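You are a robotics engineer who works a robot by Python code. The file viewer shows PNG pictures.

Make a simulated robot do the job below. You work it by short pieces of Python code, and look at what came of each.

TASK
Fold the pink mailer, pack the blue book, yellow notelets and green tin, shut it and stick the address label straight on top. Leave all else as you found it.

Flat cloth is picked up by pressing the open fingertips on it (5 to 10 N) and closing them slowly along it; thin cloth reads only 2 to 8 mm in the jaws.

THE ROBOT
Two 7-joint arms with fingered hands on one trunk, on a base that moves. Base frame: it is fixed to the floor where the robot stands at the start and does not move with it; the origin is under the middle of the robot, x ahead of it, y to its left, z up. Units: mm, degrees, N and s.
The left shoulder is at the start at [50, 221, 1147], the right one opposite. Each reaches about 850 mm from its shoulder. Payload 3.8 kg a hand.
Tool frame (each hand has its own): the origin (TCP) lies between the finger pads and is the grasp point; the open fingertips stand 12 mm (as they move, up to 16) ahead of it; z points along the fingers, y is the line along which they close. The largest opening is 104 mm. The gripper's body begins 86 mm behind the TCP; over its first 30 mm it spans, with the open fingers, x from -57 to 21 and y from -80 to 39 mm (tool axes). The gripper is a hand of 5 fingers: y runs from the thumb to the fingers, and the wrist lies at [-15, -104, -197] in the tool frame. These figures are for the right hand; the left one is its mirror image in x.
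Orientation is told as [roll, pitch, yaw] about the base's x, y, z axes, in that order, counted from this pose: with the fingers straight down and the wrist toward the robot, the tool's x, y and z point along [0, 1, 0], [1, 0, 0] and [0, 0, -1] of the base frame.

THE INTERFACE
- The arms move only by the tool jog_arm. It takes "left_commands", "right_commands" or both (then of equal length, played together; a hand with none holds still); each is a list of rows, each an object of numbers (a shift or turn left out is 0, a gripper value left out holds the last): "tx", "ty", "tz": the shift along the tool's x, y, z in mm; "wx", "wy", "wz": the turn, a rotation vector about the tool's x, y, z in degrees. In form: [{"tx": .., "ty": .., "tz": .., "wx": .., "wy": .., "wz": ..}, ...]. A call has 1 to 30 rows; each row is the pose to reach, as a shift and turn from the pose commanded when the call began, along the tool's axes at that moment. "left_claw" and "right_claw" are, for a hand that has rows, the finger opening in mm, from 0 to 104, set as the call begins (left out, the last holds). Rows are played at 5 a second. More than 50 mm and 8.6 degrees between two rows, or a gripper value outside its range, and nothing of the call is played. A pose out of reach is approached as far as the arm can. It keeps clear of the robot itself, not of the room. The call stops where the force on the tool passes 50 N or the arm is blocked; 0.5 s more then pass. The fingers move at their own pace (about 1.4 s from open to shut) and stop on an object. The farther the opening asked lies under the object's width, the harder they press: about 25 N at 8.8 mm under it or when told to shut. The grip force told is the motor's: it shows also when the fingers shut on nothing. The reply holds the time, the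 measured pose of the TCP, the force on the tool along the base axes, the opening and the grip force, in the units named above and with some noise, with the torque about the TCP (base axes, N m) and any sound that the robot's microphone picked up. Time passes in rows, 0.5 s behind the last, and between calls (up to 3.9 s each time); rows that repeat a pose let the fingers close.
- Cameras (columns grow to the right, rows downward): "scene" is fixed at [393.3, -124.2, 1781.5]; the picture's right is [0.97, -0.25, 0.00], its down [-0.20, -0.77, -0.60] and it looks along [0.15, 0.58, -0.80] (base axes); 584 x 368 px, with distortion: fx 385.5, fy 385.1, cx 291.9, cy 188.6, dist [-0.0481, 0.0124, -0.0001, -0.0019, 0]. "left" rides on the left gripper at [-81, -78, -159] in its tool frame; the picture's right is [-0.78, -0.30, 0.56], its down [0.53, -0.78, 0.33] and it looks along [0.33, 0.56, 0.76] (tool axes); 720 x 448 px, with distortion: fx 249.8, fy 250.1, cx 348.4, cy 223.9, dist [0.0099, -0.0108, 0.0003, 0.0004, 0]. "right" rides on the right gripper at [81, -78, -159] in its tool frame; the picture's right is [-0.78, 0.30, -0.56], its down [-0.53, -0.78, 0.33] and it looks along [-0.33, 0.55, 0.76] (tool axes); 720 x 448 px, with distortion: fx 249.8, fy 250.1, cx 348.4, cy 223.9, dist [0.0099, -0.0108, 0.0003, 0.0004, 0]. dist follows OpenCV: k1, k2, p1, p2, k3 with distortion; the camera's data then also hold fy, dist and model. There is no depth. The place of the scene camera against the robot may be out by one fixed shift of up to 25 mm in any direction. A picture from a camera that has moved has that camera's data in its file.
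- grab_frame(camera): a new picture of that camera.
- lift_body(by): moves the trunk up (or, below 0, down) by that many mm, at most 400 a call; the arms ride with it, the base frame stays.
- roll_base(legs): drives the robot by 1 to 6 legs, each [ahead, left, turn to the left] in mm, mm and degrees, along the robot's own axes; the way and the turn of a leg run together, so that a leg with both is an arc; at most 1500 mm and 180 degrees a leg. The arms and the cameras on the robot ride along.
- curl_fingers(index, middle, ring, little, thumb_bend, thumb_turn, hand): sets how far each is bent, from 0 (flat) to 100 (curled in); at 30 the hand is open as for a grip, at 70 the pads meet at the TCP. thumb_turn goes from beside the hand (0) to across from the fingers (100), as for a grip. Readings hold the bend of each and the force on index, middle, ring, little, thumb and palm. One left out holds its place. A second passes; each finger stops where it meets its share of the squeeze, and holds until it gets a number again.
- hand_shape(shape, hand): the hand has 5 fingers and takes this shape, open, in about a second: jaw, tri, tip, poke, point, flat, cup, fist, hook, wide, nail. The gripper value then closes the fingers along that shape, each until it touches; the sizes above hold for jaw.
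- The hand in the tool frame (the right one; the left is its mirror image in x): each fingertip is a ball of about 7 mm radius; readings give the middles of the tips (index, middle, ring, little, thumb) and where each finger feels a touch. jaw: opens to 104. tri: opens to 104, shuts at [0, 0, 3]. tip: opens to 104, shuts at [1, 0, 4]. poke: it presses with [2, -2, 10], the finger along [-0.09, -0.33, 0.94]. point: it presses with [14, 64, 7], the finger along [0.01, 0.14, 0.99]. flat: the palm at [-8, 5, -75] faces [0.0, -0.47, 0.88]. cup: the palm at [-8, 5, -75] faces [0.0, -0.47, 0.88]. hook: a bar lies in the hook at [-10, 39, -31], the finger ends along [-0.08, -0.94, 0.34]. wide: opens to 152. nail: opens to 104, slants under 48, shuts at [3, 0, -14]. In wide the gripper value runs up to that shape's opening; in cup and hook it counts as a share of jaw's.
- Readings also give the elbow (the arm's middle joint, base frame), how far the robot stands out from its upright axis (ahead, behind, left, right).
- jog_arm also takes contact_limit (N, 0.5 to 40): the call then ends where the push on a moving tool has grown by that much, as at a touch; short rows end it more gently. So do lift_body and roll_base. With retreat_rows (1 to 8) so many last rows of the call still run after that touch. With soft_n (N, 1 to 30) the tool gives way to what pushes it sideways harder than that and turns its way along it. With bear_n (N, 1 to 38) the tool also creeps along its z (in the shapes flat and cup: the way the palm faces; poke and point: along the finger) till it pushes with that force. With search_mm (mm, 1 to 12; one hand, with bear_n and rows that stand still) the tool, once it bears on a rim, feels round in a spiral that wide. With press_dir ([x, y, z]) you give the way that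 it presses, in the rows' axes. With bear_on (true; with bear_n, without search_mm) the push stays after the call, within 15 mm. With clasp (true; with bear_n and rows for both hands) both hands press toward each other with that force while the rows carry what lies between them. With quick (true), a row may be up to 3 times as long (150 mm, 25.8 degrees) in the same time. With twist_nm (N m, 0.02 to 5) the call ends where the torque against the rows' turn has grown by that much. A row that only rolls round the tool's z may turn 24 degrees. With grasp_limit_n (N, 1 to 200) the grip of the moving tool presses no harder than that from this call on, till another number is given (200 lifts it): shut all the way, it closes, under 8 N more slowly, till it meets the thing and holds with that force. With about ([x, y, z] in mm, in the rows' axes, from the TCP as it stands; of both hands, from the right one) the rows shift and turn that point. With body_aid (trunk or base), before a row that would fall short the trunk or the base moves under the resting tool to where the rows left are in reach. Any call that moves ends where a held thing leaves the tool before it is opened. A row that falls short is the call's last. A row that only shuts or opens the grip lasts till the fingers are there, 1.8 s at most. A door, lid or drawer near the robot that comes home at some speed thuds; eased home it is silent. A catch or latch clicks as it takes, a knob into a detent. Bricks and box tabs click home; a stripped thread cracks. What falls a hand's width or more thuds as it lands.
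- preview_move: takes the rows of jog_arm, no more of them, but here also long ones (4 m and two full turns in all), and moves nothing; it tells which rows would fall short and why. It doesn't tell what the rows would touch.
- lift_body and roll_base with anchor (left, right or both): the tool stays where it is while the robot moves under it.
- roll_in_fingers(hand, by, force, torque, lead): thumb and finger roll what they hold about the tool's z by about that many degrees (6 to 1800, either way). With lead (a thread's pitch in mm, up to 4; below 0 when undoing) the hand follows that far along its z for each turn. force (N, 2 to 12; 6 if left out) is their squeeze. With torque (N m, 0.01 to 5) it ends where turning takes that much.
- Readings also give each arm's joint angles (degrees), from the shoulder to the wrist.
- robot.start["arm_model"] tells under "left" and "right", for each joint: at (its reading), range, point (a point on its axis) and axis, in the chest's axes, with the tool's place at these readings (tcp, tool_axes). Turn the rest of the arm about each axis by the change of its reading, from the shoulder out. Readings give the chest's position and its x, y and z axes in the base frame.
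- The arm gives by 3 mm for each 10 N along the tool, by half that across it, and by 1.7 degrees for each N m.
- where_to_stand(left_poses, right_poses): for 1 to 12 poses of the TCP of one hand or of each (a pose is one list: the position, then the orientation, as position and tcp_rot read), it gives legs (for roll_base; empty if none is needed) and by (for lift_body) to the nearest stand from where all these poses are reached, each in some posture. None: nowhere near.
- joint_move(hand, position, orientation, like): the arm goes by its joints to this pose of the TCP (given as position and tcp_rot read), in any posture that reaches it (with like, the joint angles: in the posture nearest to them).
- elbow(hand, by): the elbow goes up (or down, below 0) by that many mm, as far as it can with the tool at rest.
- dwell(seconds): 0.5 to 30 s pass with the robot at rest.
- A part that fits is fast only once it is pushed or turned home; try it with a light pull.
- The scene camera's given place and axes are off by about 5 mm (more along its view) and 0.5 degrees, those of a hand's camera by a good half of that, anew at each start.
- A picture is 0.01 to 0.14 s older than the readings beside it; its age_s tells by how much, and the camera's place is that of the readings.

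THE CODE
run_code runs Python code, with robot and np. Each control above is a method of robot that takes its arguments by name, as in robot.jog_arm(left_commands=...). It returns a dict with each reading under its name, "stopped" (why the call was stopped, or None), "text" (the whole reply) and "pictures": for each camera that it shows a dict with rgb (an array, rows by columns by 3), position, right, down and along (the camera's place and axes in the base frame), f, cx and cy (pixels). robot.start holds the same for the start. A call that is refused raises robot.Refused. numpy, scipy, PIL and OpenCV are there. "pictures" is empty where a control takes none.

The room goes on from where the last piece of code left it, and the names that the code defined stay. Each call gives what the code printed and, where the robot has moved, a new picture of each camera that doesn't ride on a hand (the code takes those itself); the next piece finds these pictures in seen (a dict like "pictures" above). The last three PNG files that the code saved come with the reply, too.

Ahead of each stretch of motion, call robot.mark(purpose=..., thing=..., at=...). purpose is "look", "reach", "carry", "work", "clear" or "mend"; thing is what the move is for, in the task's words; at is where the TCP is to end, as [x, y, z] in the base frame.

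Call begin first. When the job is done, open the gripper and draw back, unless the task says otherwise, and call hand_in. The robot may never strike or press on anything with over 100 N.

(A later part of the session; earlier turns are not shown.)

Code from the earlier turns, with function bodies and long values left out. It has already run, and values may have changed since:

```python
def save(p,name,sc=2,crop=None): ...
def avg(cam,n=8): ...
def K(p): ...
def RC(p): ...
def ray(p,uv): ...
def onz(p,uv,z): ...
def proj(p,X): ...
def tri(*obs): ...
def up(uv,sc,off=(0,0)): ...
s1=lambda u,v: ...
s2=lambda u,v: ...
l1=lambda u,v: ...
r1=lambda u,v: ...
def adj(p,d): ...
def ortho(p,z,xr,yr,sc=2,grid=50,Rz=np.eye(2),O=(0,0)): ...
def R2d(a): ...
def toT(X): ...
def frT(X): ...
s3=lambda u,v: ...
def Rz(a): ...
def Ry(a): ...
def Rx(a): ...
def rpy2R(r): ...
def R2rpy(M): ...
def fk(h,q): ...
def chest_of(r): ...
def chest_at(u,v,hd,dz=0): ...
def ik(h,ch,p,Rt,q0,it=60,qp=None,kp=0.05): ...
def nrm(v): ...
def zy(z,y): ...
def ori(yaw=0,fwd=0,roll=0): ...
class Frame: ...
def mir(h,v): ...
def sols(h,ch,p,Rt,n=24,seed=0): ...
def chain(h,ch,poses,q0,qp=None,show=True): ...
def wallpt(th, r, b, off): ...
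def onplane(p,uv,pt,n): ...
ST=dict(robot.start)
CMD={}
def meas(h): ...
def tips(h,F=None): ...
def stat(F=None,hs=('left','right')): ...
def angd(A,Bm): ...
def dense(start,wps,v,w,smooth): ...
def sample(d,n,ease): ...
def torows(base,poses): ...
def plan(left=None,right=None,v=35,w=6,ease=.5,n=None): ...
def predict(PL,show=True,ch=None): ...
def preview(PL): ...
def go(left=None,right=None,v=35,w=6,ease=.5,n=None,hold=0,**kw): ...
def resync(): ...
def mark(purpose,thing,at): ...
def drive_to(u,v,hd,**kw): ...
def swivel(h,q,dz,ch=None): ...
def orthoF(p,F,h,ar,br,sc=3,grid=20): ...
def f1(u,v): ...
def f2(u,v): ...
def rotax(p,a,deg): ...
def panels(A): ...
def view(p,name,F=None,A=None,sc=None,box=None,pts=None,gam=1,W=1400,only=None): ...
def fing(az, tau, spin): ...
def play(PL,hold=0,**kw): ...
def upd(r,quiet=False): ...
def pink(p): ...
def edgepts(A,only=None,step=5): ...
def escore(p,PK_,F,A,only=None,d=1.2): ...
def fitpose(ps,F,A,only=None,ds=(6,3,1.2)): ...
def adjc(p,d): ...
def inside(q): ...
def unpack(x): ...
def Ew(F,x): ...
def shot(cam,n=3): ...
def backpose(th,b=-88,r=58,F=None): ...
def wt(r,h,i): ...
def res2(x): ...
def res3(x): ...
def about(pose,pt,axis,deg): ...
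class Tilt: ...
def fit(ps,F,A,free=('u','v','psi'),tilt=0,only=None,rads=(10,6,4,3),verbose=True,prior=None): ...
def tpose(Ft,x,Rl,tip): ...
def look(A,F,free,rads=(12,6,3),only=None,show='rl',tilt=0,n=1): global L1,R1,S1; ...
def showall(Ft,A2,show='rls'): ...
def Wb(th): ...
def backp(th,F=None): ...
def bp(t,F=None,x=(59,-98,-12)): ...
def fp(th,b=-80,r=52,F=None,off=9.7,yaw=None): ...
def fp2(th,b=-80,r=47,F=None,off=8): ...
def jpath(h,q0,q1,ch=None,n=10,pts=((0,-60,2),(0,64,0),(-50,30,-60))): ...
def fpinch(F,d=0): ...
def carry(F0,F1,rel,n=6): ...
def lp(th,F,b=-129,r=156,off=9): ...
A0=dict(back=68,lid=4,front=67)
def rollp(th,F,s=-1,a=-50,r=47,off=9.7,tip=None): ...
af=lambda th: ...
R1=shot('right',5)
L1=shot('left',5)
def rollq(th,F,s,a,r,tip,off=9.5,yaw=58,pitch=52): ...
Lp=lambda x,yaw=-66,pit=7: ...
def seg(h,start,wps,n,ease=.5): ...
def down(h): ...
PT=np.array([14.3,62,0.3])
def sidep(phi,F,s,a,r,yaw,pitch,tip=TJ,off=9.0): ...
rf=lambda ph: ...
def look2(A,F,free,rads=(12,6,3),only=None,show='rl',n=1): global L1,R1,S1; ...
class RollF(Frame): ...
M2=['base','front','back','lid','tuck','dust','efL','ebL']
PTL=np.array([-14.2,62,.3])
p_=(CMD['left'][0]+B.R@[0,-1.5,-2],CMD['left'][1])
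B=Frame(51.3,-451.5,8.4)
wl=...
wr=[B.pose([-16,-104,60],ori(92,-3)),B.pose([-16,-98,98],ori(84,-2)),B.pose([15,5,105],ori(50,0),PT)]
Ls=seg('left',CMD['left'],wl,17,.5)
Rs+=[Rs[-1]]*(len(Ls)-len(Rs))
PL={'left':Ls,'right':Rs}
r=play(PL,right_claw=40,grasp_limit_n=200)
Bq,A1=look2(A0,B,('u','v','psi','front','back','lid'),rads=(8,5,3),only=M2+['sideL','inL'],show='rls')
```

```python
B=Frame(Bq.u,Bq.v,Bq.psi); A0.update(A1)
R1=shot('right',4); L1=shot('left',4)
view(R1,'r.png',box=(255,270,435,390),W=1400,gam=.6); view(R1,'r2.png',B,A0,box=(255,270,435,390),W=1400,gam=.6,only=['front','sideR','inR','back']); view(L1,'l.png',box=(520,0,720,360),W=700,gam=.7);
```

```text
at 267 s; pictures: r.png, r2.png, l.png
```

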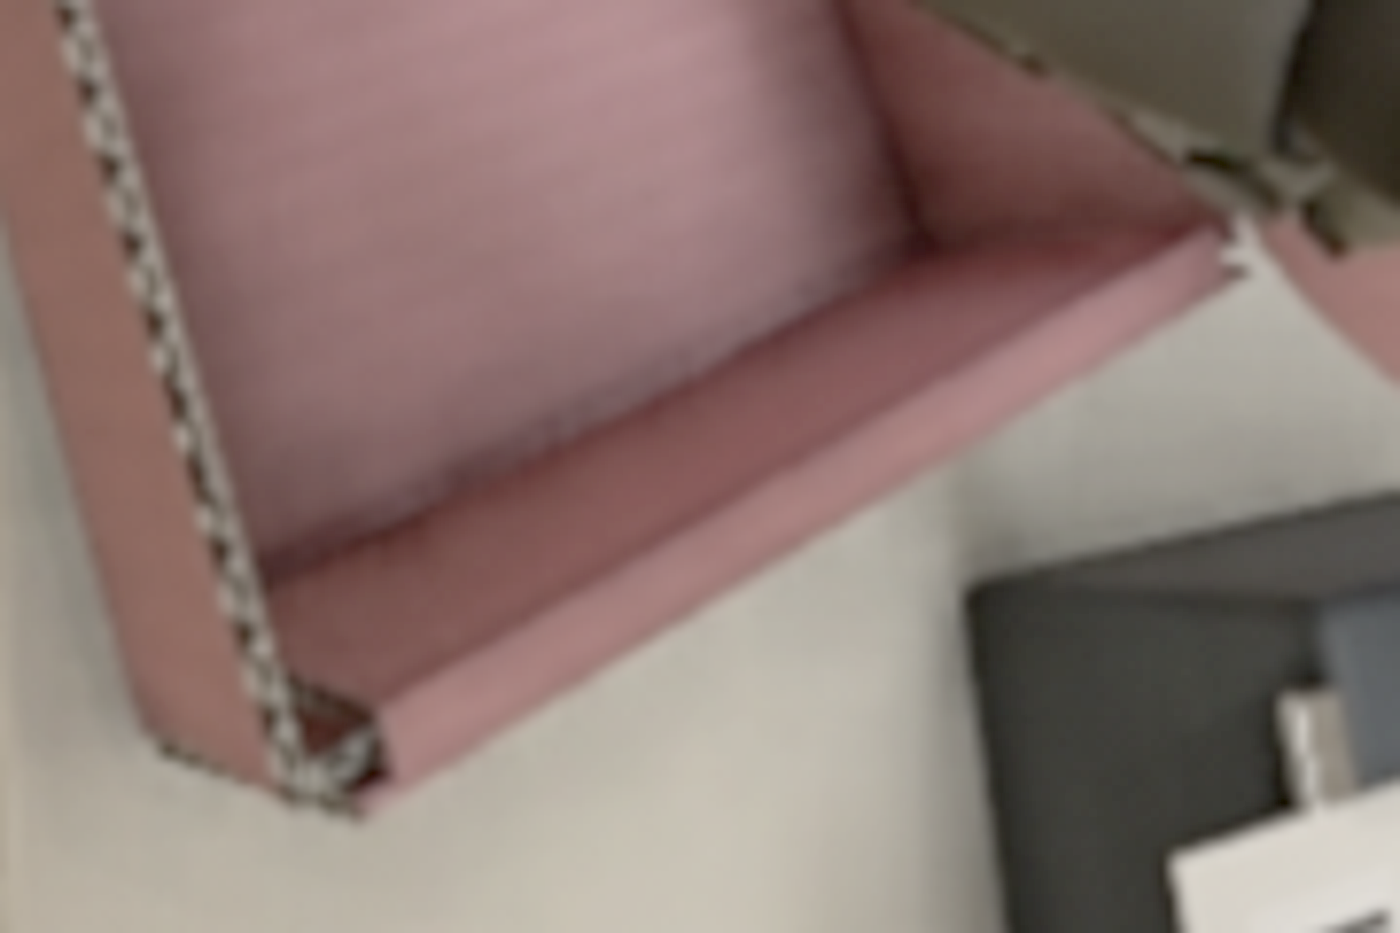

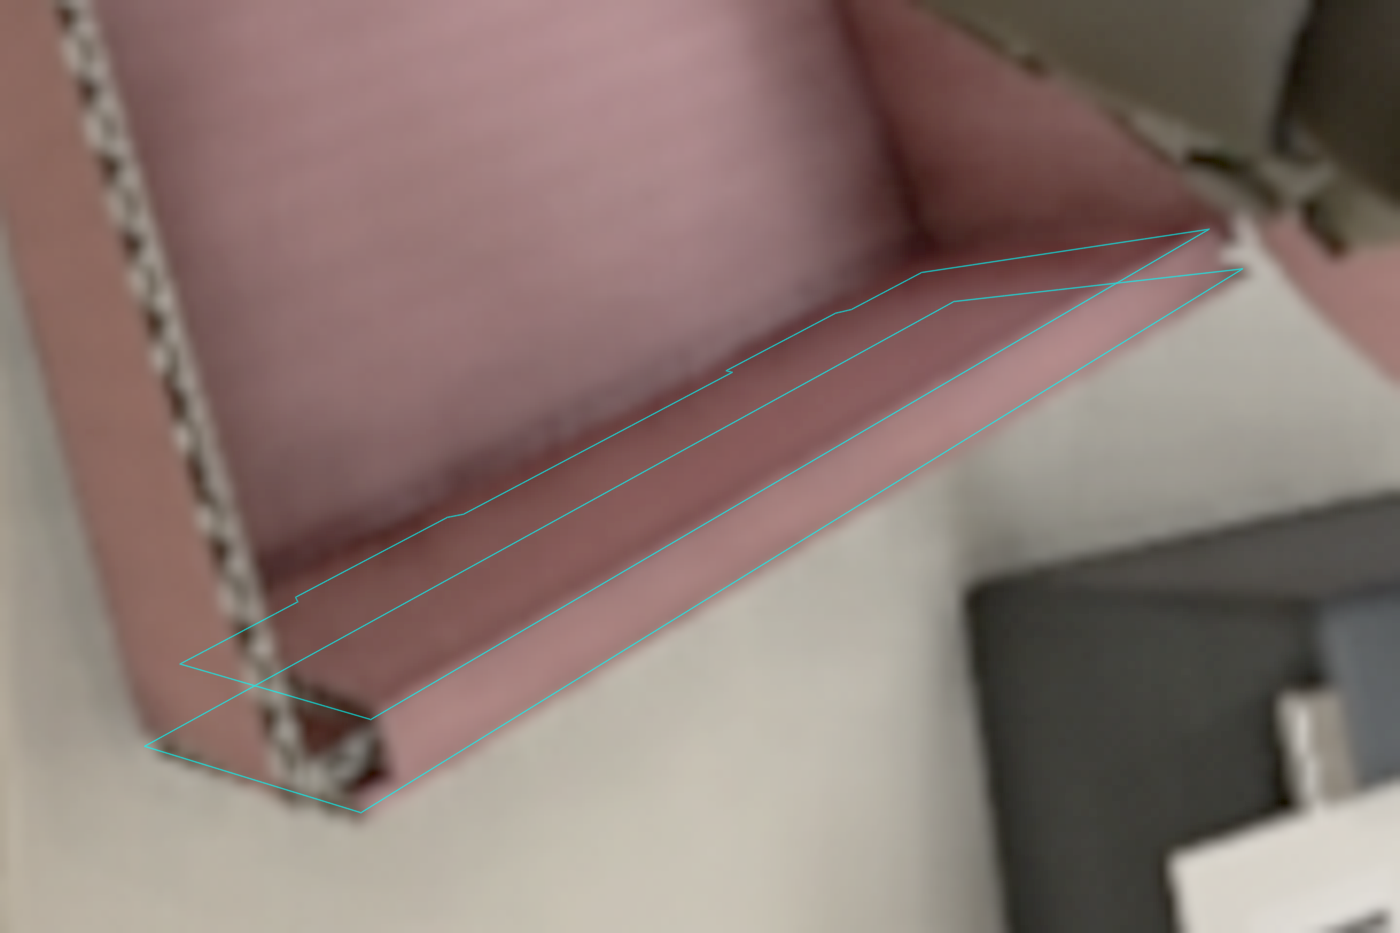

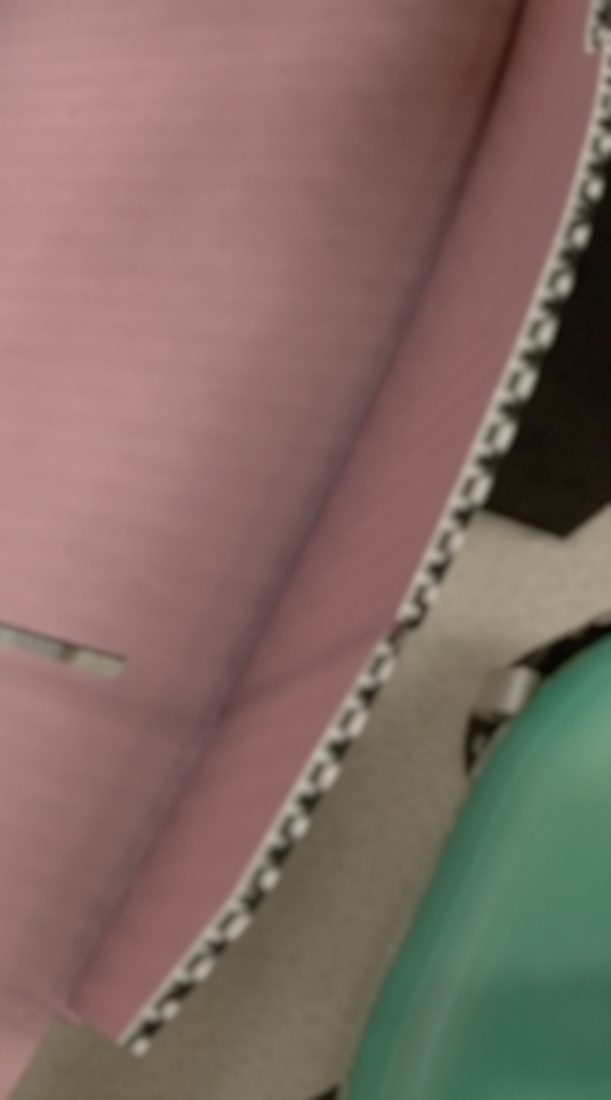

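```python
PT=np.array([14.3,62,.3])
pr=B.pose([18,12,12],ori(47,2),PT)
mark('reach','pink mailer, hold the base down',pr[0])
r=go(right=[pr],v=22,ease=.7)
CMD['right']=meas('right'); print(tips('right',B)[0].round(1))
r=go(right=[CMD['right']],n=1,hold=3,bear_n=20,press_dir=down('right'))
OL=ori(-30,-5)
EL=[(76,153,42),(54,151,42),(34,133,42),(25,108,42),(29,88,42),(39,77,42),(47,73,42)]
wp=[B.pose(x,OL,PTL) for x in EL]
mark('work','pink mailer, back left ear',wp[-1][0])
PL=plan(left=wp,v=10,ease=.3); predict(PL); r=play(PL,hold=6)
A0.update(ebL=138)
Bq,A1=look2(A0,B,('u','v','psi','ebL'),rads=(10,5,3),only=M2+['sideL','inL'],show='rl')
```

```text
[19.4 12.  11.6]
pred left 15 rows; err 0.0 q [ 29  24 -29 113  31 -86   8] elb [-323. -186.  124.] elb v -186.0 -151.0 wr v max -210.0 wr [ -43. -301.  253.]
  left off 2.0 mm 0.5 deg, force 2.2
{'u': 63.6, 'v': -454.2, 'psi': 13.1, 'ebL': -224.6} n [224, 82, 292] med 0.83
t 274.7 base [56.1, 1.1, 38.0] chest [62.8, 3.7, 1152.0]
left tcp [ -3.  115.7  47.7] rpy [ -0.1   4.9 -30.6] F [-2.   0.2 -0.9] gap 95.9 point ff [0.7, 0.1, 0.0, 0.0, 0.1, 0.0]
   idx [44.1 72.5 41.6] thumb [15.4 84.3 72.3] q [ 29  25 -29 114  31 -85   8] elbT [-322. -182.  126.]
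right tcp [-13.2 -41.    3.4] rpy [ 0.3 -4.4 46.8] F [ 0.8  0.7 15.1] gap 0.1 point ff [15.3, 0.0, 0.0, 0.0, 0.1, 0.1]
   idx [19.3 13.7  7.9] thumb [-7.3 -8.8 33.2] q [ 78  52 -98 113  48 -36  32] elbT [ -74. -909.  292.]
at 275 s; pictures: scene, r.png, l.png
```

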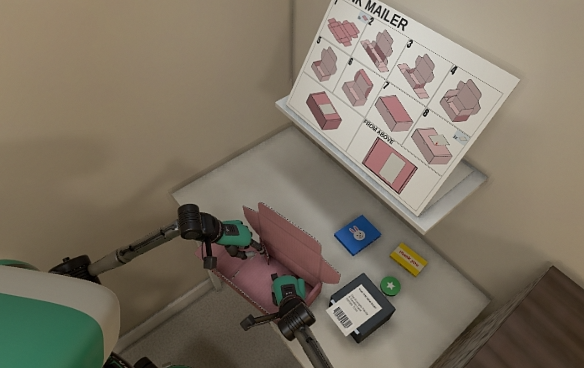

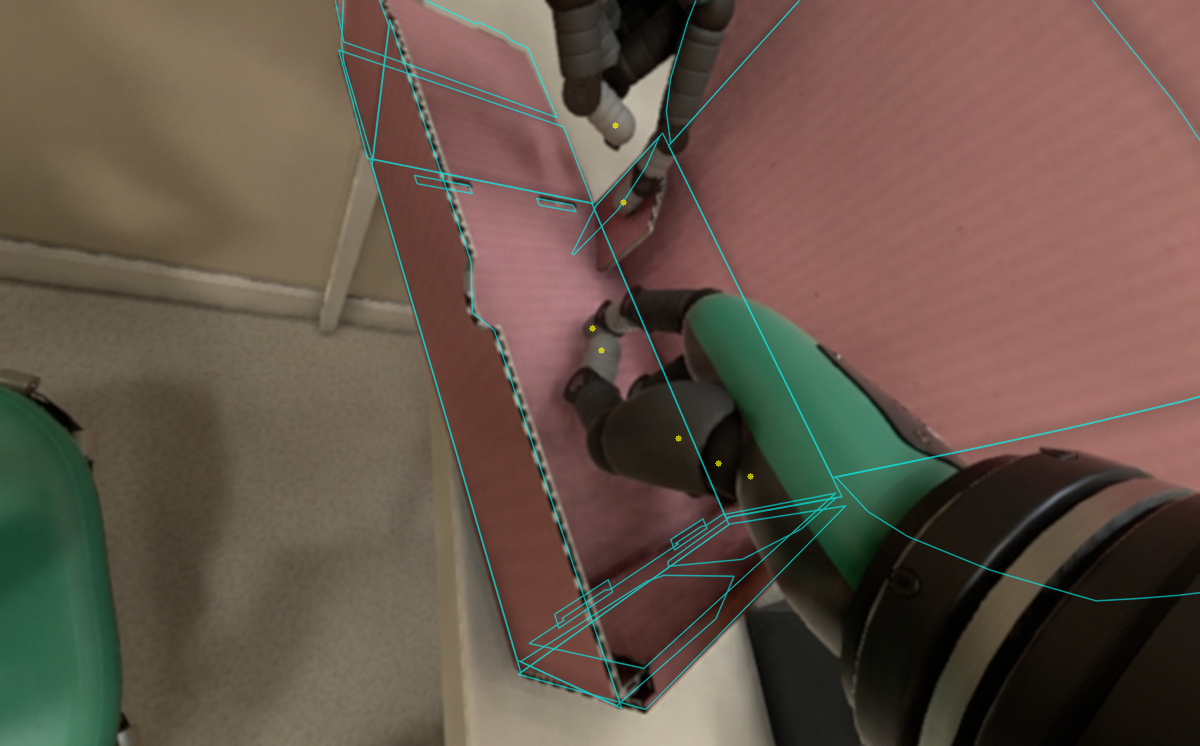

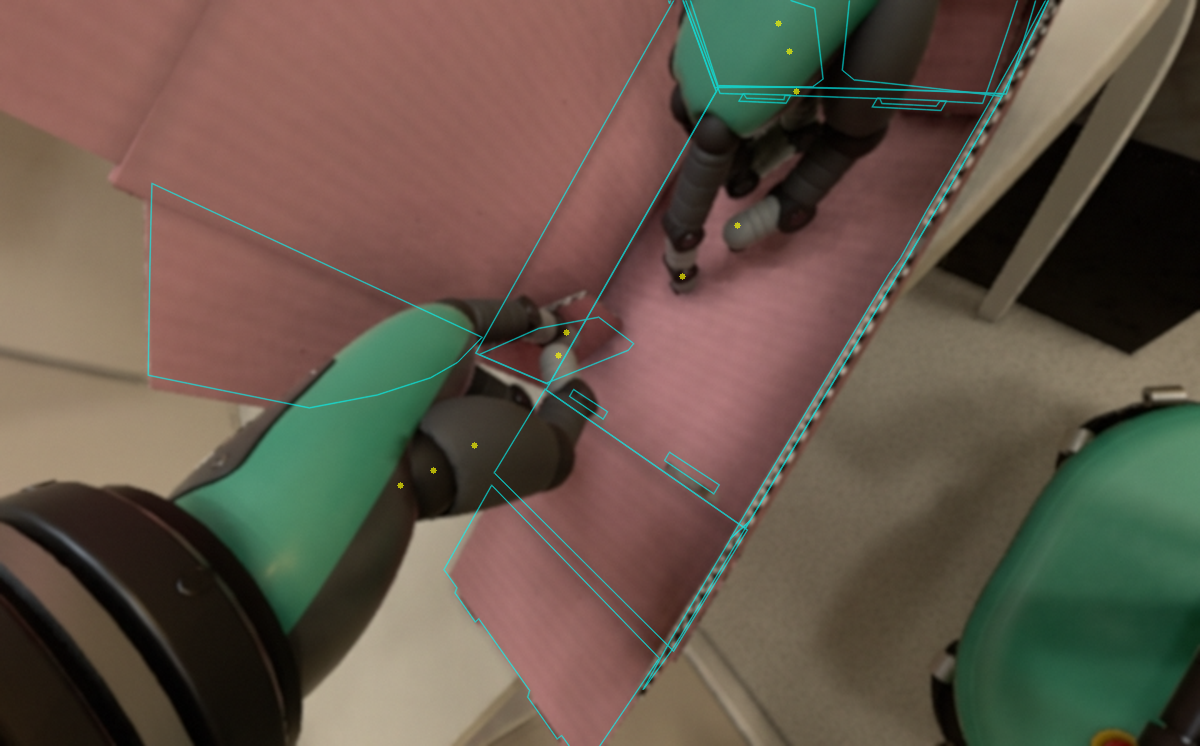

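```python
B=Frame(62.5,-454.2,13.05)
OL2=ori(-35,-15)
wpa=[B.pose([32,86,50],OL,PTL),B.pose([18,108,82],ori(-31,-7),PTL),B.pose([-66,150,86],OL2,PTL),B.pose([-93,153,72],OL2,PTL),B.pose([-93,153,44],OL2,PTL)]
wpb=[B.pose([-x[0]-2,x[1],44],OL2,PTL) for x in EL]
mark('reach','pink mailer, front left ear',wpa[-1][0])
PL=plan(left=wpa,v=22,ease=.5); predict(PL); r=play(PL)
print(tips('left',B)[0].round(1),ST['left_force'])
assert np.linalg.norm(ST['left_force'])<3 and not r['stopped']
mark('work','pink mailer, front left ear',wpb[-1][0])
PL=plan(left=wpb,v=10,ease=.3); predict(PL); r=play(PL,hold=6)
A0.update(ebL=82,efL=145)
Bq,A1=look2(A0,B,('u','v','psi','ebL'),rads=(10,5,3),only=M2+['sideL','inL'],show='rl')
```

```text
pred left 10 rows; err 0.0 q [ 10  40 -14 137  43 -96   6] elb [-426. -133.  141.] elb v -178.0 -131.0 wr v max -255.0 wr [-153. -258.  278.]
  left off 2.5 mm 0.3 deg, force 1.1
[-92.8 153.3  41.7] [0.2, -0.2, 1.1]
pred left 14 rows; err 0.0 q [ 27  29 -32 126  36 -99  13] elb [-340. -167.  129.] elb v -167.0 -123.0 wr v max -252.0 wr [ -92. -326.  278.]
  left off 3.2 mm 0.2 deg, force 1.2
{'u': 63.3, 'v': -453.7, 'psi': 13.1, 'ebL': 82.2} n [196, 188, 264] med 0.81
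t 281.6 base [56.1, 1.1, 38.0] chest [62.8, 3.8, 1152.4]
left tcp [-90.5 118.4  63.5] rpy [  0.1  15.1 -35.1] F [0.9 0.7 0.5] gap 95.9 point ff [0.5, 0.0, 0.0, 0.0, 0.0, 0.1]
   idx [-48.5  72.7  48. ] thumb [-71.5  83.4  82. ] q [  28   30  -32  126   36 -100   13] elbT [-334. -168.  129.]
right tcp [-13.3 -41.7   4.3] rpy [ 0.2 -4.4 46.7] F [ 0.8 -0.6 16.3] gap 0.1 point ff [16.4, 0.0, 0.0, 0.1, 0.0, 0.1]
   idx [19.1 13.1  7.6] thumb [-7.4 -9.4 34.1] q [ 78  52 -98 113  48 -36  32] elbT [ -74. -909.  292.]
at 282 s; pictures: scene, r.png, l.png
```

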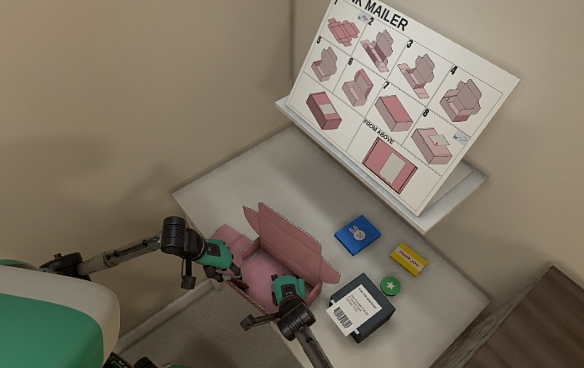

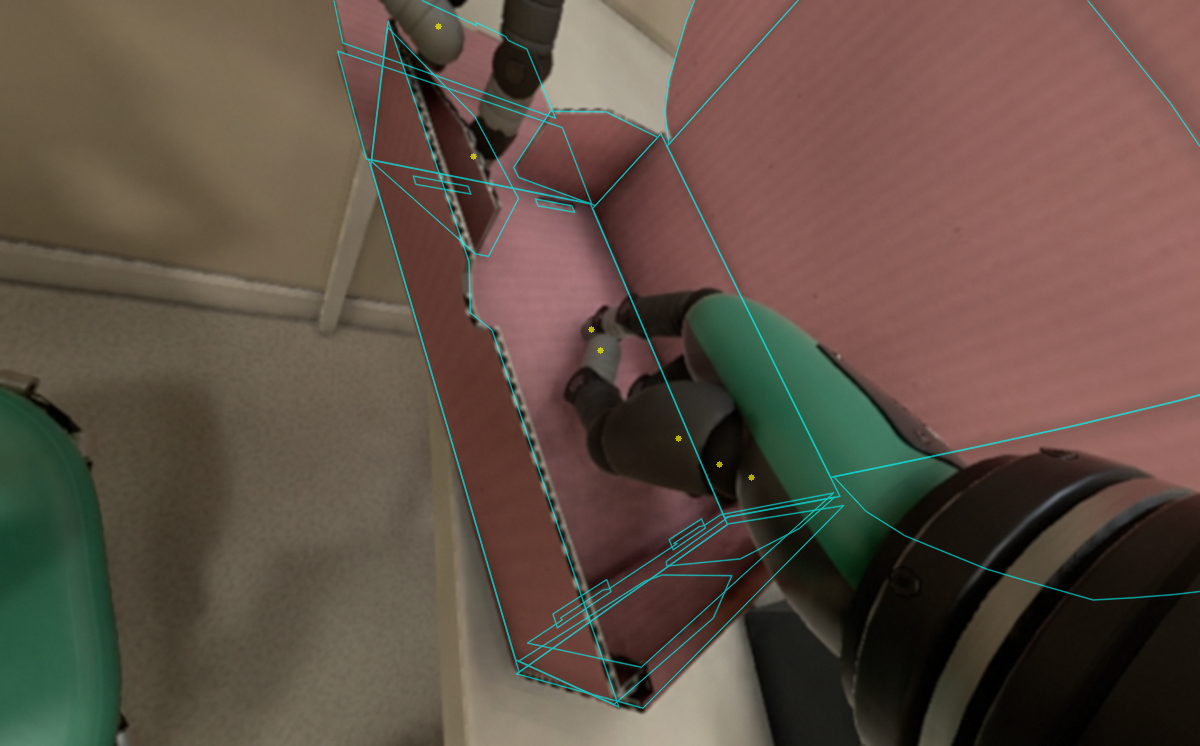

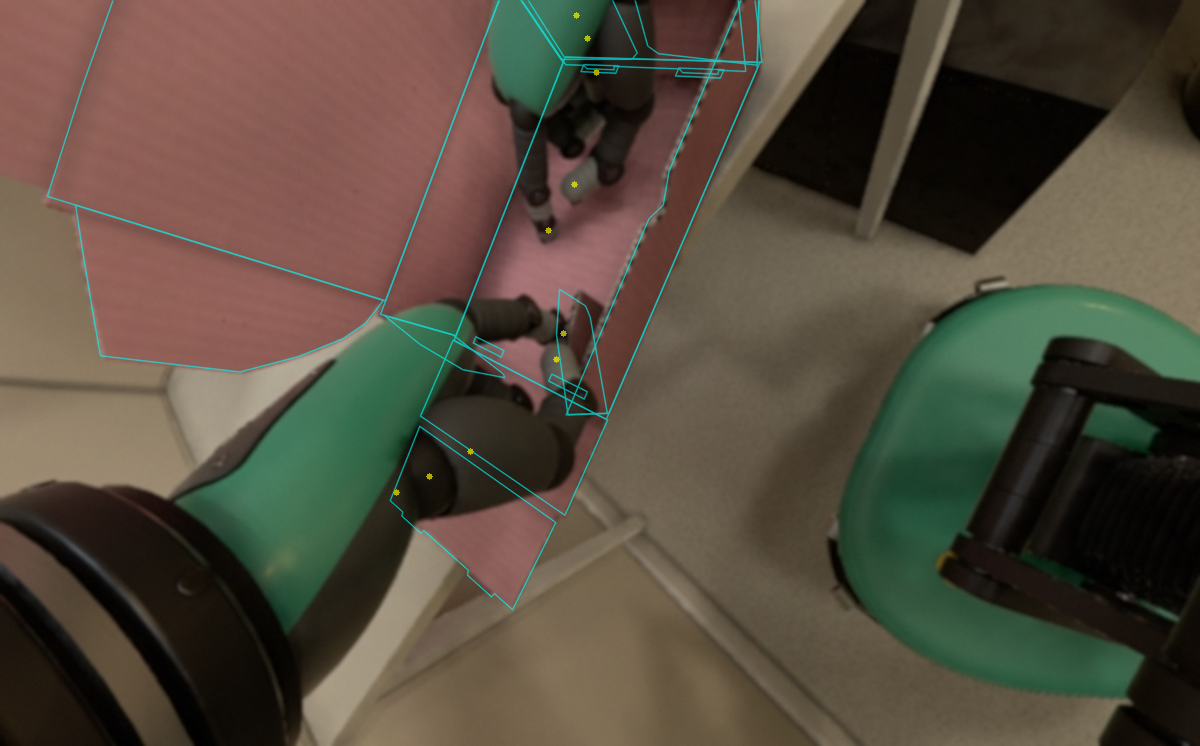

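```python
B=Frame(63,-454,13.1); ch=chest_of(ST)
TJL=np.array([0,-59,2.])
def rollin(rho,F,s,a,r,yaw,pitch,tip=TJL,off=8.5,b0=110):
    t=np.radians(rho); c=np.array([b0-7*np.sin(t/2),65+7*np.cos(t/2)])
    x_=[a,s*(c[0]-r*np.sin(t)+off*np.cos(t)),c[1]+r*np.cos(t)+off*np.sin(t)]
    return F.pose(x_,ori(-s*yaw,pitch),tip)
for yw in (45,52):
    print('--',yw)
    poses=[('off',B.pose([-34,88,58],OL2,PTL)),('up',B.pose([-22,118,92],ori(-36,-5),PTL)),('sh',B.pose([-62,228,70],ori(-yw,25),TJL)),('out',B.pose([-52,266,14],ori(-yw,48),TJL)),('low',B.pose([-44,256,-14],ori(-yw,55),TJL)),('in',B.pose([-32,228,-14],ori(-yw,57),TJL))]
    poses+=[(f'p{ph}',sidep(ph,B,1,-28,116,yw+3,55,TJL)) for ph in (20,50,90)]
    poses+=[(f'r{rh}',rollin(rh,B,1,-25,42,yw+8,50)) for rh in (40,80,115)]
    poses+=[('back',B.pose([-28,138,66],ori(-60,55),TJL)),('w',B.pose([-28,128,48],ori(-60,55),TJL)),('r25',B.pose([-27,119,48],ori(-66,25),[0,-33,3])),('r-4',B.pose([-21,119,45],ori(-82,-4),[0,-33,3])),('fin',B.pose([-14,106,32],ori(-89,-3)))]
    chain('left',ch,poses,ST['left_joint angles'])
```

```text
-- 45
off        [  30   30  -30  124   39 -100   11] err 0/0 elb [-331. -160.  137.] wr [ -81. -308.  292.]
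up         [ 23  37 -19 130  45 -91   6] err 0/0 elb [-371. -137.  143.] wr [-111. -259.  303.]
sh         [  0  38   1 126  68 -54 -28] err 0/0 elb [-462. -144.  138.] wr [-148. -167.  231.]
out        [-11  25  13 110 107 -49 -79] err 0/0 elb [-503. -207.  111.] wr [-191. -100.  114.]
low        [ -9  18  13 102 114 -55 -93] err 0/0 elb [-489. -238.   96.] wr [-191. -102.   63.]
in         [ -7  15  11 101 113 -53 -94] err 0/0 elb [-478. -250.   90.] wr [-175. -125.   57.]
p20        [ -5  21   9 108 110 -50 -83] err 0/0 elb [-475. -221.   98.] wr [-161. -123.  110.]
p50        [ -5  24   6 118 103 -43 -70] err 0/0 elb [-474. -206.  104.] wr [-154. -153.  162.]
p90        [  0  26  -6 125  86 -33 -54] err 0/0 elb [-453. -199.  103.] wr [-138. -224.  195.]
r40        [  7  27 -13 122  78 -37 -46] err 0/0 elb [-420. -191.  104.] wr [-111. -247.  203.]
r80        [  7  24 -17 119  77 -34 -49] err 0/0 elb [-419. -205.   98.] wr [-106. -268.  179.]
r115       [  6  23 -18 116  81 -32 -56] err 0/0 elb [-424. -211.   96.] wr [-105. -271.  152.]
back       [  3  28  -6 111 110 -47 -77] err 0/0 elb [-441. -187.  107.] wr [-114. -177.  143.]
w          [  3  26  -7 108 110 -47 -80] err 0/0 elb [-440. -197.  103.] wr [-112. -187.  125.]
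r25        [ 22  41 -26 111  82 -51 -43] err 0/0 elb [-381. -123.  153.] wr [ -68. -216.  199.]
r-4        [ 47  33 -45 101  70 -79 -37] err 0/0 elb [-279. -138.  182.] wr [   9. -284.  250.]
fin        [ 46  34 -44  97  76 -80 -49] err 0/0 elb [-283. -134.  184.] wr [  17. -259.  235.]
-- 52
off        [  30   30  -30  124   39 -100   11] err 0/0 elb [-331. -160.  137.] wr [ -81. -308.  292.]
up         [ 23  37 -19 130  45 -91   6] err 0/0 elb [-371. -137.  143.] wr [-111. -259.  303.]
sh         [  2  38   1 123  76 -58 -37] err 0/0 elb [-452. -143.  137.] wr [-137. -156.  231.]
out        [ -7  25  13 106 108 -59 -80] err 0/0 elb [-485. -202.  108.] wr [-177.  -83.  114.]
low        [ -5  19  13  97 114 -63 -92] err 0/0 elb [-471. -226.   96.] wr [-176.  -84.   63.]
in         [ -3  17  11  97 113 -61 -93] err 0/0 elb [-460. -238.   90.] wr [-160. -107.   57.]
p20        [ -1  21   9 104 111 -59 -83] err 0/0 elb [-456. -215.   97.] wr [-145. -106.  110.]
p50        [  0  23   7 113 106 -53 -72] err 0/0 elb [-455. -206.  100.] wr [-138. -136.  162.]
p90        [  3  23  -4 121  93 -43 -60] err 0/0 elb [-437. -207.   98.] wr [-122. -207.  195.]
r40        [ 10  24 -12 118  87 -45 -54] err 0/0 elb [-406. -198.  101.] wr [ -94. -232.  203.]
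r80        [ 10  22 -15 115  86 -43 -57] err 0/0 elb [-405. -212.   96.] wr [ -89. -253.  179.]
r115       [  8  20 -15 112  88 -43 -63] err 0/0 elb [-411. -221.   92.] wr [ -89. -256.  152.]
back       [  3  23  -3 111 105 -51 -75] err 0/0 elb [-439. -208.   98.] wr [-114. -177.  143.]
w          [  2  21  -4 108 105 -51 -78] err 0/0 elb [-438. -217.   94.] wr [-112. -187.  125.]
r25        [ 19  36 -21 111  78 -56 -44] err 0/0 elb [-383. -144.  135.] wr [ -68. -216.  199.]
r-4        [ 44  30 -40 101  67 -82 -39] err 0/0 elb [-281. -151.  169.] wr [   9. -284.  250.]
fin        [ 43  32 -40  97  73 -83 -50] err 0/0 elb [-285. -145.  171.] wr [  17. -259.  235.]
at 282 s; pictures: none, as the robot has not moved
```

```python
yw=47
pin=B.pose([-32,228,-15],ori(-yw,57),TJL)
mark('reach','pink mailer, left side wall',pin[0])
wp=[B.pose([-34,88,58],OL2,PTL),B.pose([-22,118,94],ori(-36,-5),PTL),B.pose([-62,228,72],ori(-yw,25),TJL)]
PL=plan(left=wp,v=28,w=7,ease=.5); predict(PL); r=play(PL)
upd(robot.hand_shape(shape='jaw',hand='left'))
wp=[B.pose([-54,266,18],ori(-yw,47),TJL),B.pose([-45,257,-15],ori(-yw,55),TJL),pin]
PL=plan(left=wp,v=22,w=6,ease=.5); predict(PL); r=play(PL,left_claw=104)
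A0.update(efL=82,ebL=82)
Bq,A1=look2(A0,B,('u','v','psi','efL'),rads=(10,5,3),only=M2+['sideL','inL'],show='rl'); print(ST['left_fingertips'])
```

```text
pred left 8 rows; err 0.0 q [  1  38   2 125  70 -56 -31] elb [-459. -144.  136.] elb v -162.0 -133.0 wr v max -164.0 wr [-145. -164.  233.]
  left off 1.9 mm 0.1 deg, force 0.3
pred left 7 rows; err 0.0 q [ -6  15  11 100 112 -56 -94] elb [-471. -251.   89.] elb v -251.0 -158.0 wr v max -96.0 wr [-171. -120.   55.]
  left off 3.1 mm 0.2 deg, force 4.4
{'u': 62.6, 'v': -452.1, 'psi': 12.8, 'efL': 79.9} n [206, 316, 308] med 1.01
t 286.5 base [56.1, 1.2, 38.1] chest [63.7, 4.9, 1152.2]
left tcp [-13.  204.6  32.7] rpy [ -0.3 -57.  -46.6] F [-2.4  3.7 -0.1] gap 98.6 jaw ff [0.0, 0.0, 0.1, 0.0, 4.5, 0.1]
   idx [  6.5 175.5  80.1] thumb [-35.1 229.5 -20.6] q [ -5  13  12 100 111 -58 -93] elbT [-467. -253.   88.]
right tcp [-11.1 -42.8   4.7] rpy [ 0.1 -4.5 47. ] F [ 1.3 -0.2 16. ] gap 96.2 point ff [16.0, 0.1, 0.0, 0.0, 0.0, 0.1]
   idx [20.2 11.   9.9] thumb [ -5.4 -10.6  34.5] q [ 78  52 -98 113  48 -36  32] elbT [ -71. -908.  296.]
[[-5.8, 58.6, 3.2], [11.6, 58.9, 3.9], [26.8, 60.6, 0.2], [42.3, 53.3, -17.8], [1.1, -62.8, 1.1]]
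at 287 s; pictures: scene, r.png, l.png
```

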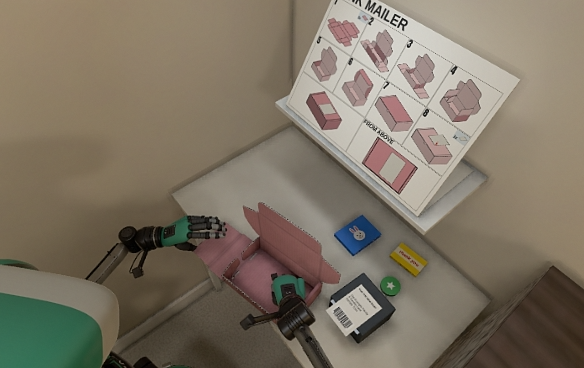

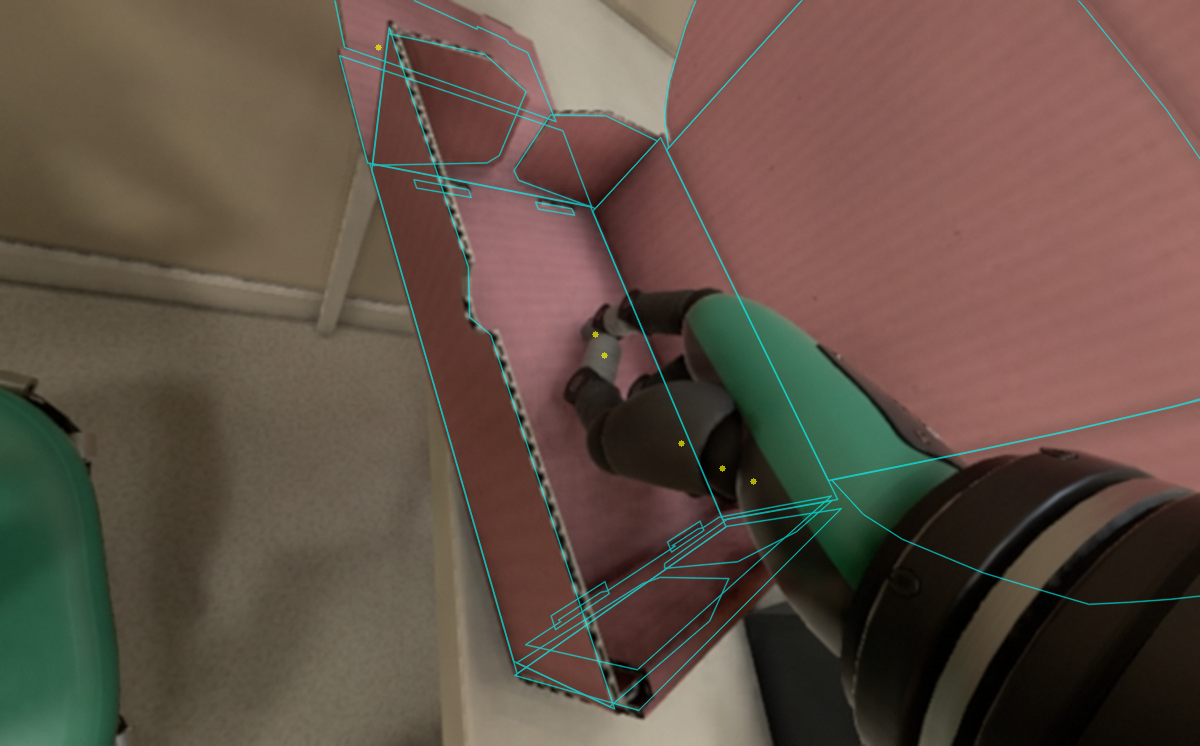

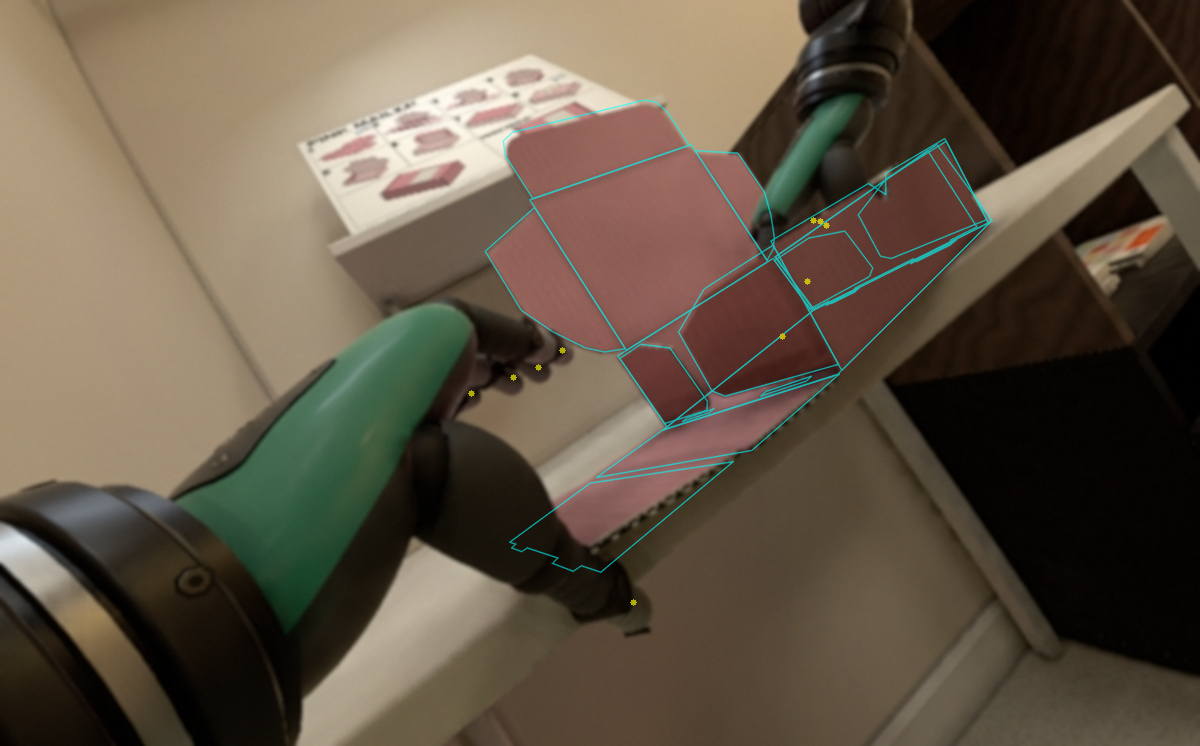

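```python
import inspect
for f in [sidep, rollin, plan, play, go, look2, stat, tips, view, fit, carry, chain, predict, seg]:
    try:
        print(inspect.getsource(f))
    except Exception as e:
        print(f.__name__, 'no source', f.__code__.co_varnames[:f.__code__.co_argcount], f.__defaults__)
stat(B)
```

```text
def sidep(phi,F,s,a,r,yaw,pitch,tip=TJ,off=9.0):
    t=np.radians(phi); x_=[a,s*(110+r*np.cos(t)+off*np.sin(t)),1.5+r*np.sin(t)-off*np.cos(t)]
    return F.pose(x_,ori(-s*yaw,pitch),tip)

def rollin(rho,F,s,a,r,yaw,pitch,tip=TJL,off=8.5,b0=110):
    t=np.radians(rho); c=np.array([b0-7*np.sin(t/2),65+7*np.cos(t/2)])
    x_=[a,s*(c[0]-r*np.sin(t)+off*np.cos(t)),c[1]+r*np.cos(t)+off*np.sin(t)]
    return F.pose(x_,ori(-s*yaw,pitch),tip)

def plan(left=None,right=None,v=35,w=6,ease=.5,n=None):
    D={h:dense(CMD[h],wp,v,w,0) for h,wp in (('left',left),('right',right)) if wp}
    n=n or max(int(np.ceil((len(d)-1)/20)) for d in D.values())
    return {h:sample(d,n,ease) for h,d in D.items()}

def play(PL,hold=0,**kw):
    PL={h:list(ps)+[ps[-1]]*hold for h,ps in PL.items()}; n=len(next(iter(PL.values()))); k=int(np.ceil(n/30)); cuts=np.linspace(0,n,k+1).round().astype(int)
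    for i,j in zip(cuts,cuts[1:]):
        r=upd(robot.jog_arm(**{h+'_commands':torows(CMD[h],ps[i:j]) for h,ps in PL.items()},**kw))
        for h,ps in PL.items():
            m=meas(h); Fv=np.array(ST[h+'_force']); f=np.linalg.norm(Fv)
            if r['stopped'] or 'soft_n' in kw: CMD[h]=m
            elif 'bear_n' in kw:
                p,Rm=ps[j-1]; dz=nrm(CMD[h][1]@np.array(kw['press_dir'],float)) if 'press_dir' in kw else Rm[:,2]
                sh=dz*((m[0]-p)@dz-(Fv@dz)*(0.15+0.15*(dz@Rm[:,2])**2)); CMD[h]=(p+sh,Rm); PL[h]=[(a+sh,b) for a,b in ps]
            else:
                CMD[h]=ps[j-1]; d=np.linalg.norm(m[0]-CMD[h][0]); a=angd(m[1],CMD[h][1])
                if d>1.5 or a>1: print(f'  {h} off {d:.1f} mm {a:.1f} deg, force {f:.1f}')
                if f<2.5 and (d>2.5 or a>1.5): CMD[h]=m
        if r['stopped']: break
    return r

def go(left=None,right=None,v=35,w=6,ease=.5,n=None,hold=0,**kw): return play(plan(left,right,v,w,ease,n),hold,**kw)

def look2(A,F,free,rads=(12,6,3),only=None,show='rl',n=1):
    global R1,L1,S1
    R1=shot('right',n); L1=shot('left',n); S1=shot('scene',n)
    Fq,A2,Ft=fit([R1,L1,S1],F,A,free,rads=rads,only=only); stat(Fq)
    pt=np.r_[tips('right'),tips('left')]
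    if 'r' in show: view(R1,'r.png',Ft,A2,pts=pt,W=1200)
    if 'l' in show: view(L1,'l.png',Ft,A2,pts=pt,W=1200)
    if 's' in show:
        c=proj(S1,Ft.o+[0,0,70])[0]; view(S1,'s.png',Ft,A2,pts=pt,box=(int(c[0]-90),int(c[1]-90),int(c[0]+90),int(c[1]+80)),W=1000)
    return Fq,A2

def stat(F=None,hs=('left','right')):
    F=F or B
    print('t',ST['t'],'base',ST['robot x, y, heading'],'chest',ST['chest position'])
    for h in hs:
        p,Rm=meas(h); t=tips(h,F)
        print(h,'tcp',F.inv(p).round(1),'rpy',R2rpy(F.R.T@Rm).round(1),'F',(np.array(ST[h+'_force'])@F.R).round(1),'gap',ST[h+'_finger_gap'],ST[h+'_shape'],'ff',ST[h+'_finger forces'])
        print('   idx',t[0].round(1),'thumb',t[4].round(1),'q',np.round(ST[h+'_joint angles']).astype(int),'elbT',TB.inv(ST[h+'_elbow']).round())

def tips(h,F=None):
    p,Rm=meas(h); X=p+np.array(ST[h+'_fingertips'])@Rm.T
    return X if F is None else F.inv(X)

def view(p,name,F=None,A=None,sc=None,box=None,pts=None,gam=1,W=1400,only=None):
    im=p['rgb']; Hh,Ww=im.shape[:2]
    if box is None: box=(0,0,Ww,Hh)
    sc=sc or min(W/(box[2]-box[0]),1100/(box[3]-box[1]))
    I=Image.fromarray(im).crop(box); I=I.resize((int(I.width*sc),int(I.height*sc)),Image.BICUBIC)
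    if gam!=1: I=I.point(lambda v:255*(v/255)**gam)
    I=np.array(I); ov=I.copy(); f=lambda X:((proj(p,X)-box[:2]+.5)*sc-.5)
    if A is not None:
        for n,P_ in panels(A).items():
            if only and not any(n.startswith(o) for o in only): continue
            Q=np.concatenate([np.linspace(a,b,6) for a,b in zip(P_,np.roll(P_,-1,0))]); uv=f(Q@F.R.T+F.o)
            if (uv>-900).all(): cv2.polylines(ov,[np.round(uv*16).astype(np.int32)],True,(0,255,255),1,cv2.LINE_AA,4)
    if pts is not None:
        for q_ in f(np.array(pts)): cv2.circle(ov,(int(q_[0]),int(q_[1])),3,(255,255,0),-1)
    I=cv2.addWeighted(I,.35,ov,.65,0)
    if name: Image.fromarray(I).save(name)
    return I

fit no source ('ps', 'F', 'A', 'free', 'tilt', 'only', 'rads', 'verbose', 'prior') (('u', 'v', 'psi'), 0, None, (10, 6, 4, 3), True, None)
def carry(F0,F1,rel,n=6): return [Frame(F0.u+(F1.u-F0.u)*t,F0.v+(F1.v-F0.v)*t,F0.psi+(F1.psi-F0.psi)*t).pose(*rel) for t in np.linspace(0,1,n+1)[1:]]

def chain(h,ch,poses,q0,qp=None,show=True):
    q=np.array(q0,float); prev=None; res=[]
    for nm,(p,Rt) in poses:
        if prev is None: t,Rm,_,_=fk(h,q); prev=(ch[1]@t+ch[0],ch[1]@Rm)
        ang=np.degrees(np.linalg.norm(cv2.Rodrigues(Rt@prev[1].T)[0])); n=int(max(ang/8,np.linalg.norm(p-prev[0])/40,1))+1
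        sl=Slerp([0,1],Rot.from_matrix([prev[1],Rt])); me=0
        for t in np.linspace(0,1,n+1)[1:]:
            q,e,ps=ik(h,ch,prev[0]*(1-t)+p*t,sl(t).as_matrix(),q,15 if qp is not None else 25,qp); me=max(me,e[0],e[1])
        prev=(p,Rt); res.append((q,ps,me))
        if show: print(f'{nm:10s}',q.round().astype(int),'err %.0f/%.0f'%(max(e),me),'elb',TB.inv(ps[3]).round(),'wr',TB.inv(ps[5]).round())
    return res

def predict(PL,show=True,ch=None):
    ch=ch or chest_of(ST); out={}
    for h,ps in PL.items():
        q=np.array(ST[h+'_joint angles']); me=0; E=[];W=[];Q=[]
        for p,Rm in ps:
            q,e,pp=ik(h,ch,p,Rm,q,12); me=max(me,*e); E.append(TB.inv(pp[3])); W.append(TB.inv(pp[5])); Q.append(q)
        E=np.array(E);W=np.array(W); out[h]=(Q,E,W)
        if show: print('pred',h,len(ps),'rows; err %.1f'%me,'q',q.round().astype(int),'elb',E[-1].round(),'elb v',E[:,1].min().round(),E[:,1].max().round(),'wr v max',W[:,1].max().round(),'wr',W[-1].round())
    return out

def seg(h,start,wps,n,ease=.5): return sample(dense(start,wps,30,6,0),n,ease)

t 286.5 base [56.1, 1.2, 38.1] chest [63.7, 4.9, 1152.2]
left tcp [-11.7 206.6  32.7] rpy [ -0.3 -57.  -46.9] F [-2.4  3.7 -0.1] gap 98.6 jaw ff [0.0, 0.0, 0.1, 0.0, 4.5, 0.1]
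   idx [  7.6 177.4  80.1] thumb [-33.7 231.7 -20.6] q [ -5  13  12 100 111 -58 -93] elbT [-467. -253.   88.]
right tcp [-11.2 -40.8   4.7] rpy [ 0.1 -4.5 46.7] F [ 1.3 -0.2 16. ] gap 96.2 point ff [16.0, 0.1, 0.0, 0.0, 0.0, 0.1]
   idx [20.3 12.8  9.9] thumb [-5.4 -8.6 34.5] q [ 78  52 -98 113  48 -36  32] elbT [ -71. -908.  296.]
at 287 s; pictures: none, as the robot has not moved
```

```python
print({k:v for k,v in ST.items() if 'left' in k and 'pic' not in k})
print(A0)
A1=dict(A0); A1['sideL']=6
Bq,A2=look2(A1,B,('u','v','psi','sideL'),rads=(8,5,3),show='rls')
```

```text
{'left_position': [316.1, 432.3, 811.3], 'left_tcp_rot': [-0.3, -57.0, -9.7], 'left_force': [-4.1, 1.5, -0.1], 'left_wrist_torque': [0.04, 0.11, -0.07], 'left_finger_gap': 98.6, 'left_gripper_force': 0.1, 'left_shape': 'jaw', 'left_bend': [30.0, 30.0, 30.0, 33.0, 33.0, 98.0], 'left_finger forces': [0.0, 0.0, 0.1, 0.0, 4.5, 0.1], 'left_fingertips': [[-5.8, 58.6, 3.2], [11.6, 58.9, 3.9], [26.8, 60.6, 0.2], [42.3, 53.3, -17.8], [1.1, -62.8, 1.1]], 'left_joint angles': [-5.2, 13.3, 12.3, 99.6, 110.6, -57.7, -93.2], 'left_elbow': [-115.9, 241.9, 866.6], 'trunk travel left (down, up)': [-225.0, 231.0], "left joints allow a turn about the tool's z of": [140.0, -40.0], 'left hand out of reach, approached as far as the arm can': 'row 1', 'left_mean force': [0.63, 0.5, -0.27], 'left_touch': [None, None, None, None, [-5.5, -44.6, -33.0]], 'stopped in row 5 (left hand)': 'the held thing left the tool; the commanded pose is now the measured one', 'stopped in row 6 (left hand)': 'the held thing left the tool; the commanded pose is now the measured one', 'stopped in row 3 (left hand)': 'the held thing left the tool; the commanded pose is now the measured one'}
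{'back': np.float64(88.27855045968897), 'lid': np.float64(3.2480048248312774), 'front': np.float64(83.54879354656538), 'rollR': 180, 'ebR': 90, 'efR': 90, 'sideR': 90, 'tilt': 0, 'ebL': 82, 'efL': 82, 'lift': np.float64(-0.028420874626332866), 'sideL': np.float64(2.4480183909789863)}
{'u': 62.4, 'v': -452.5, 'psi': 12.9, 'sideL': 4.9} n [225, 375, 376] med 1.05
t 286.5 base [56.1, 1.2, 38.1] chest [63.7, 4.9, 1152.2]
left tcp [-12.1 205.   32.7] rpy [ -0.3 -57.  -46.7] F [-2.4  3.7 -0.1] gap 98.6 jaw ff [0.0, 0.0, 0.1, 0.0, 4.5, 0.1]
   idx [  7.4 175.8  80.1] thumb [-34.1 230.  -20.6] q [ -5  13  12 100 111 -58 -93] elbT [-467. -253.   88.]
right tcp [-10.9 -42.5   4.7] rpy [ 0.1 -4.5 46.9] F [ 1.3 -0.2 16. ] gap 96.2 point ff [16.0, 0.1, 0.0, 0.0, 0.0, 0.1]
   idx [20.5 11.3  9.9] thumb [ -5.2 -10.2  34.5] q [ 78  52 -98 113  48 -36  32] elbT [ -71. -908.  296.]
at 287 s; pictures: r.png, l.png, s.png
```

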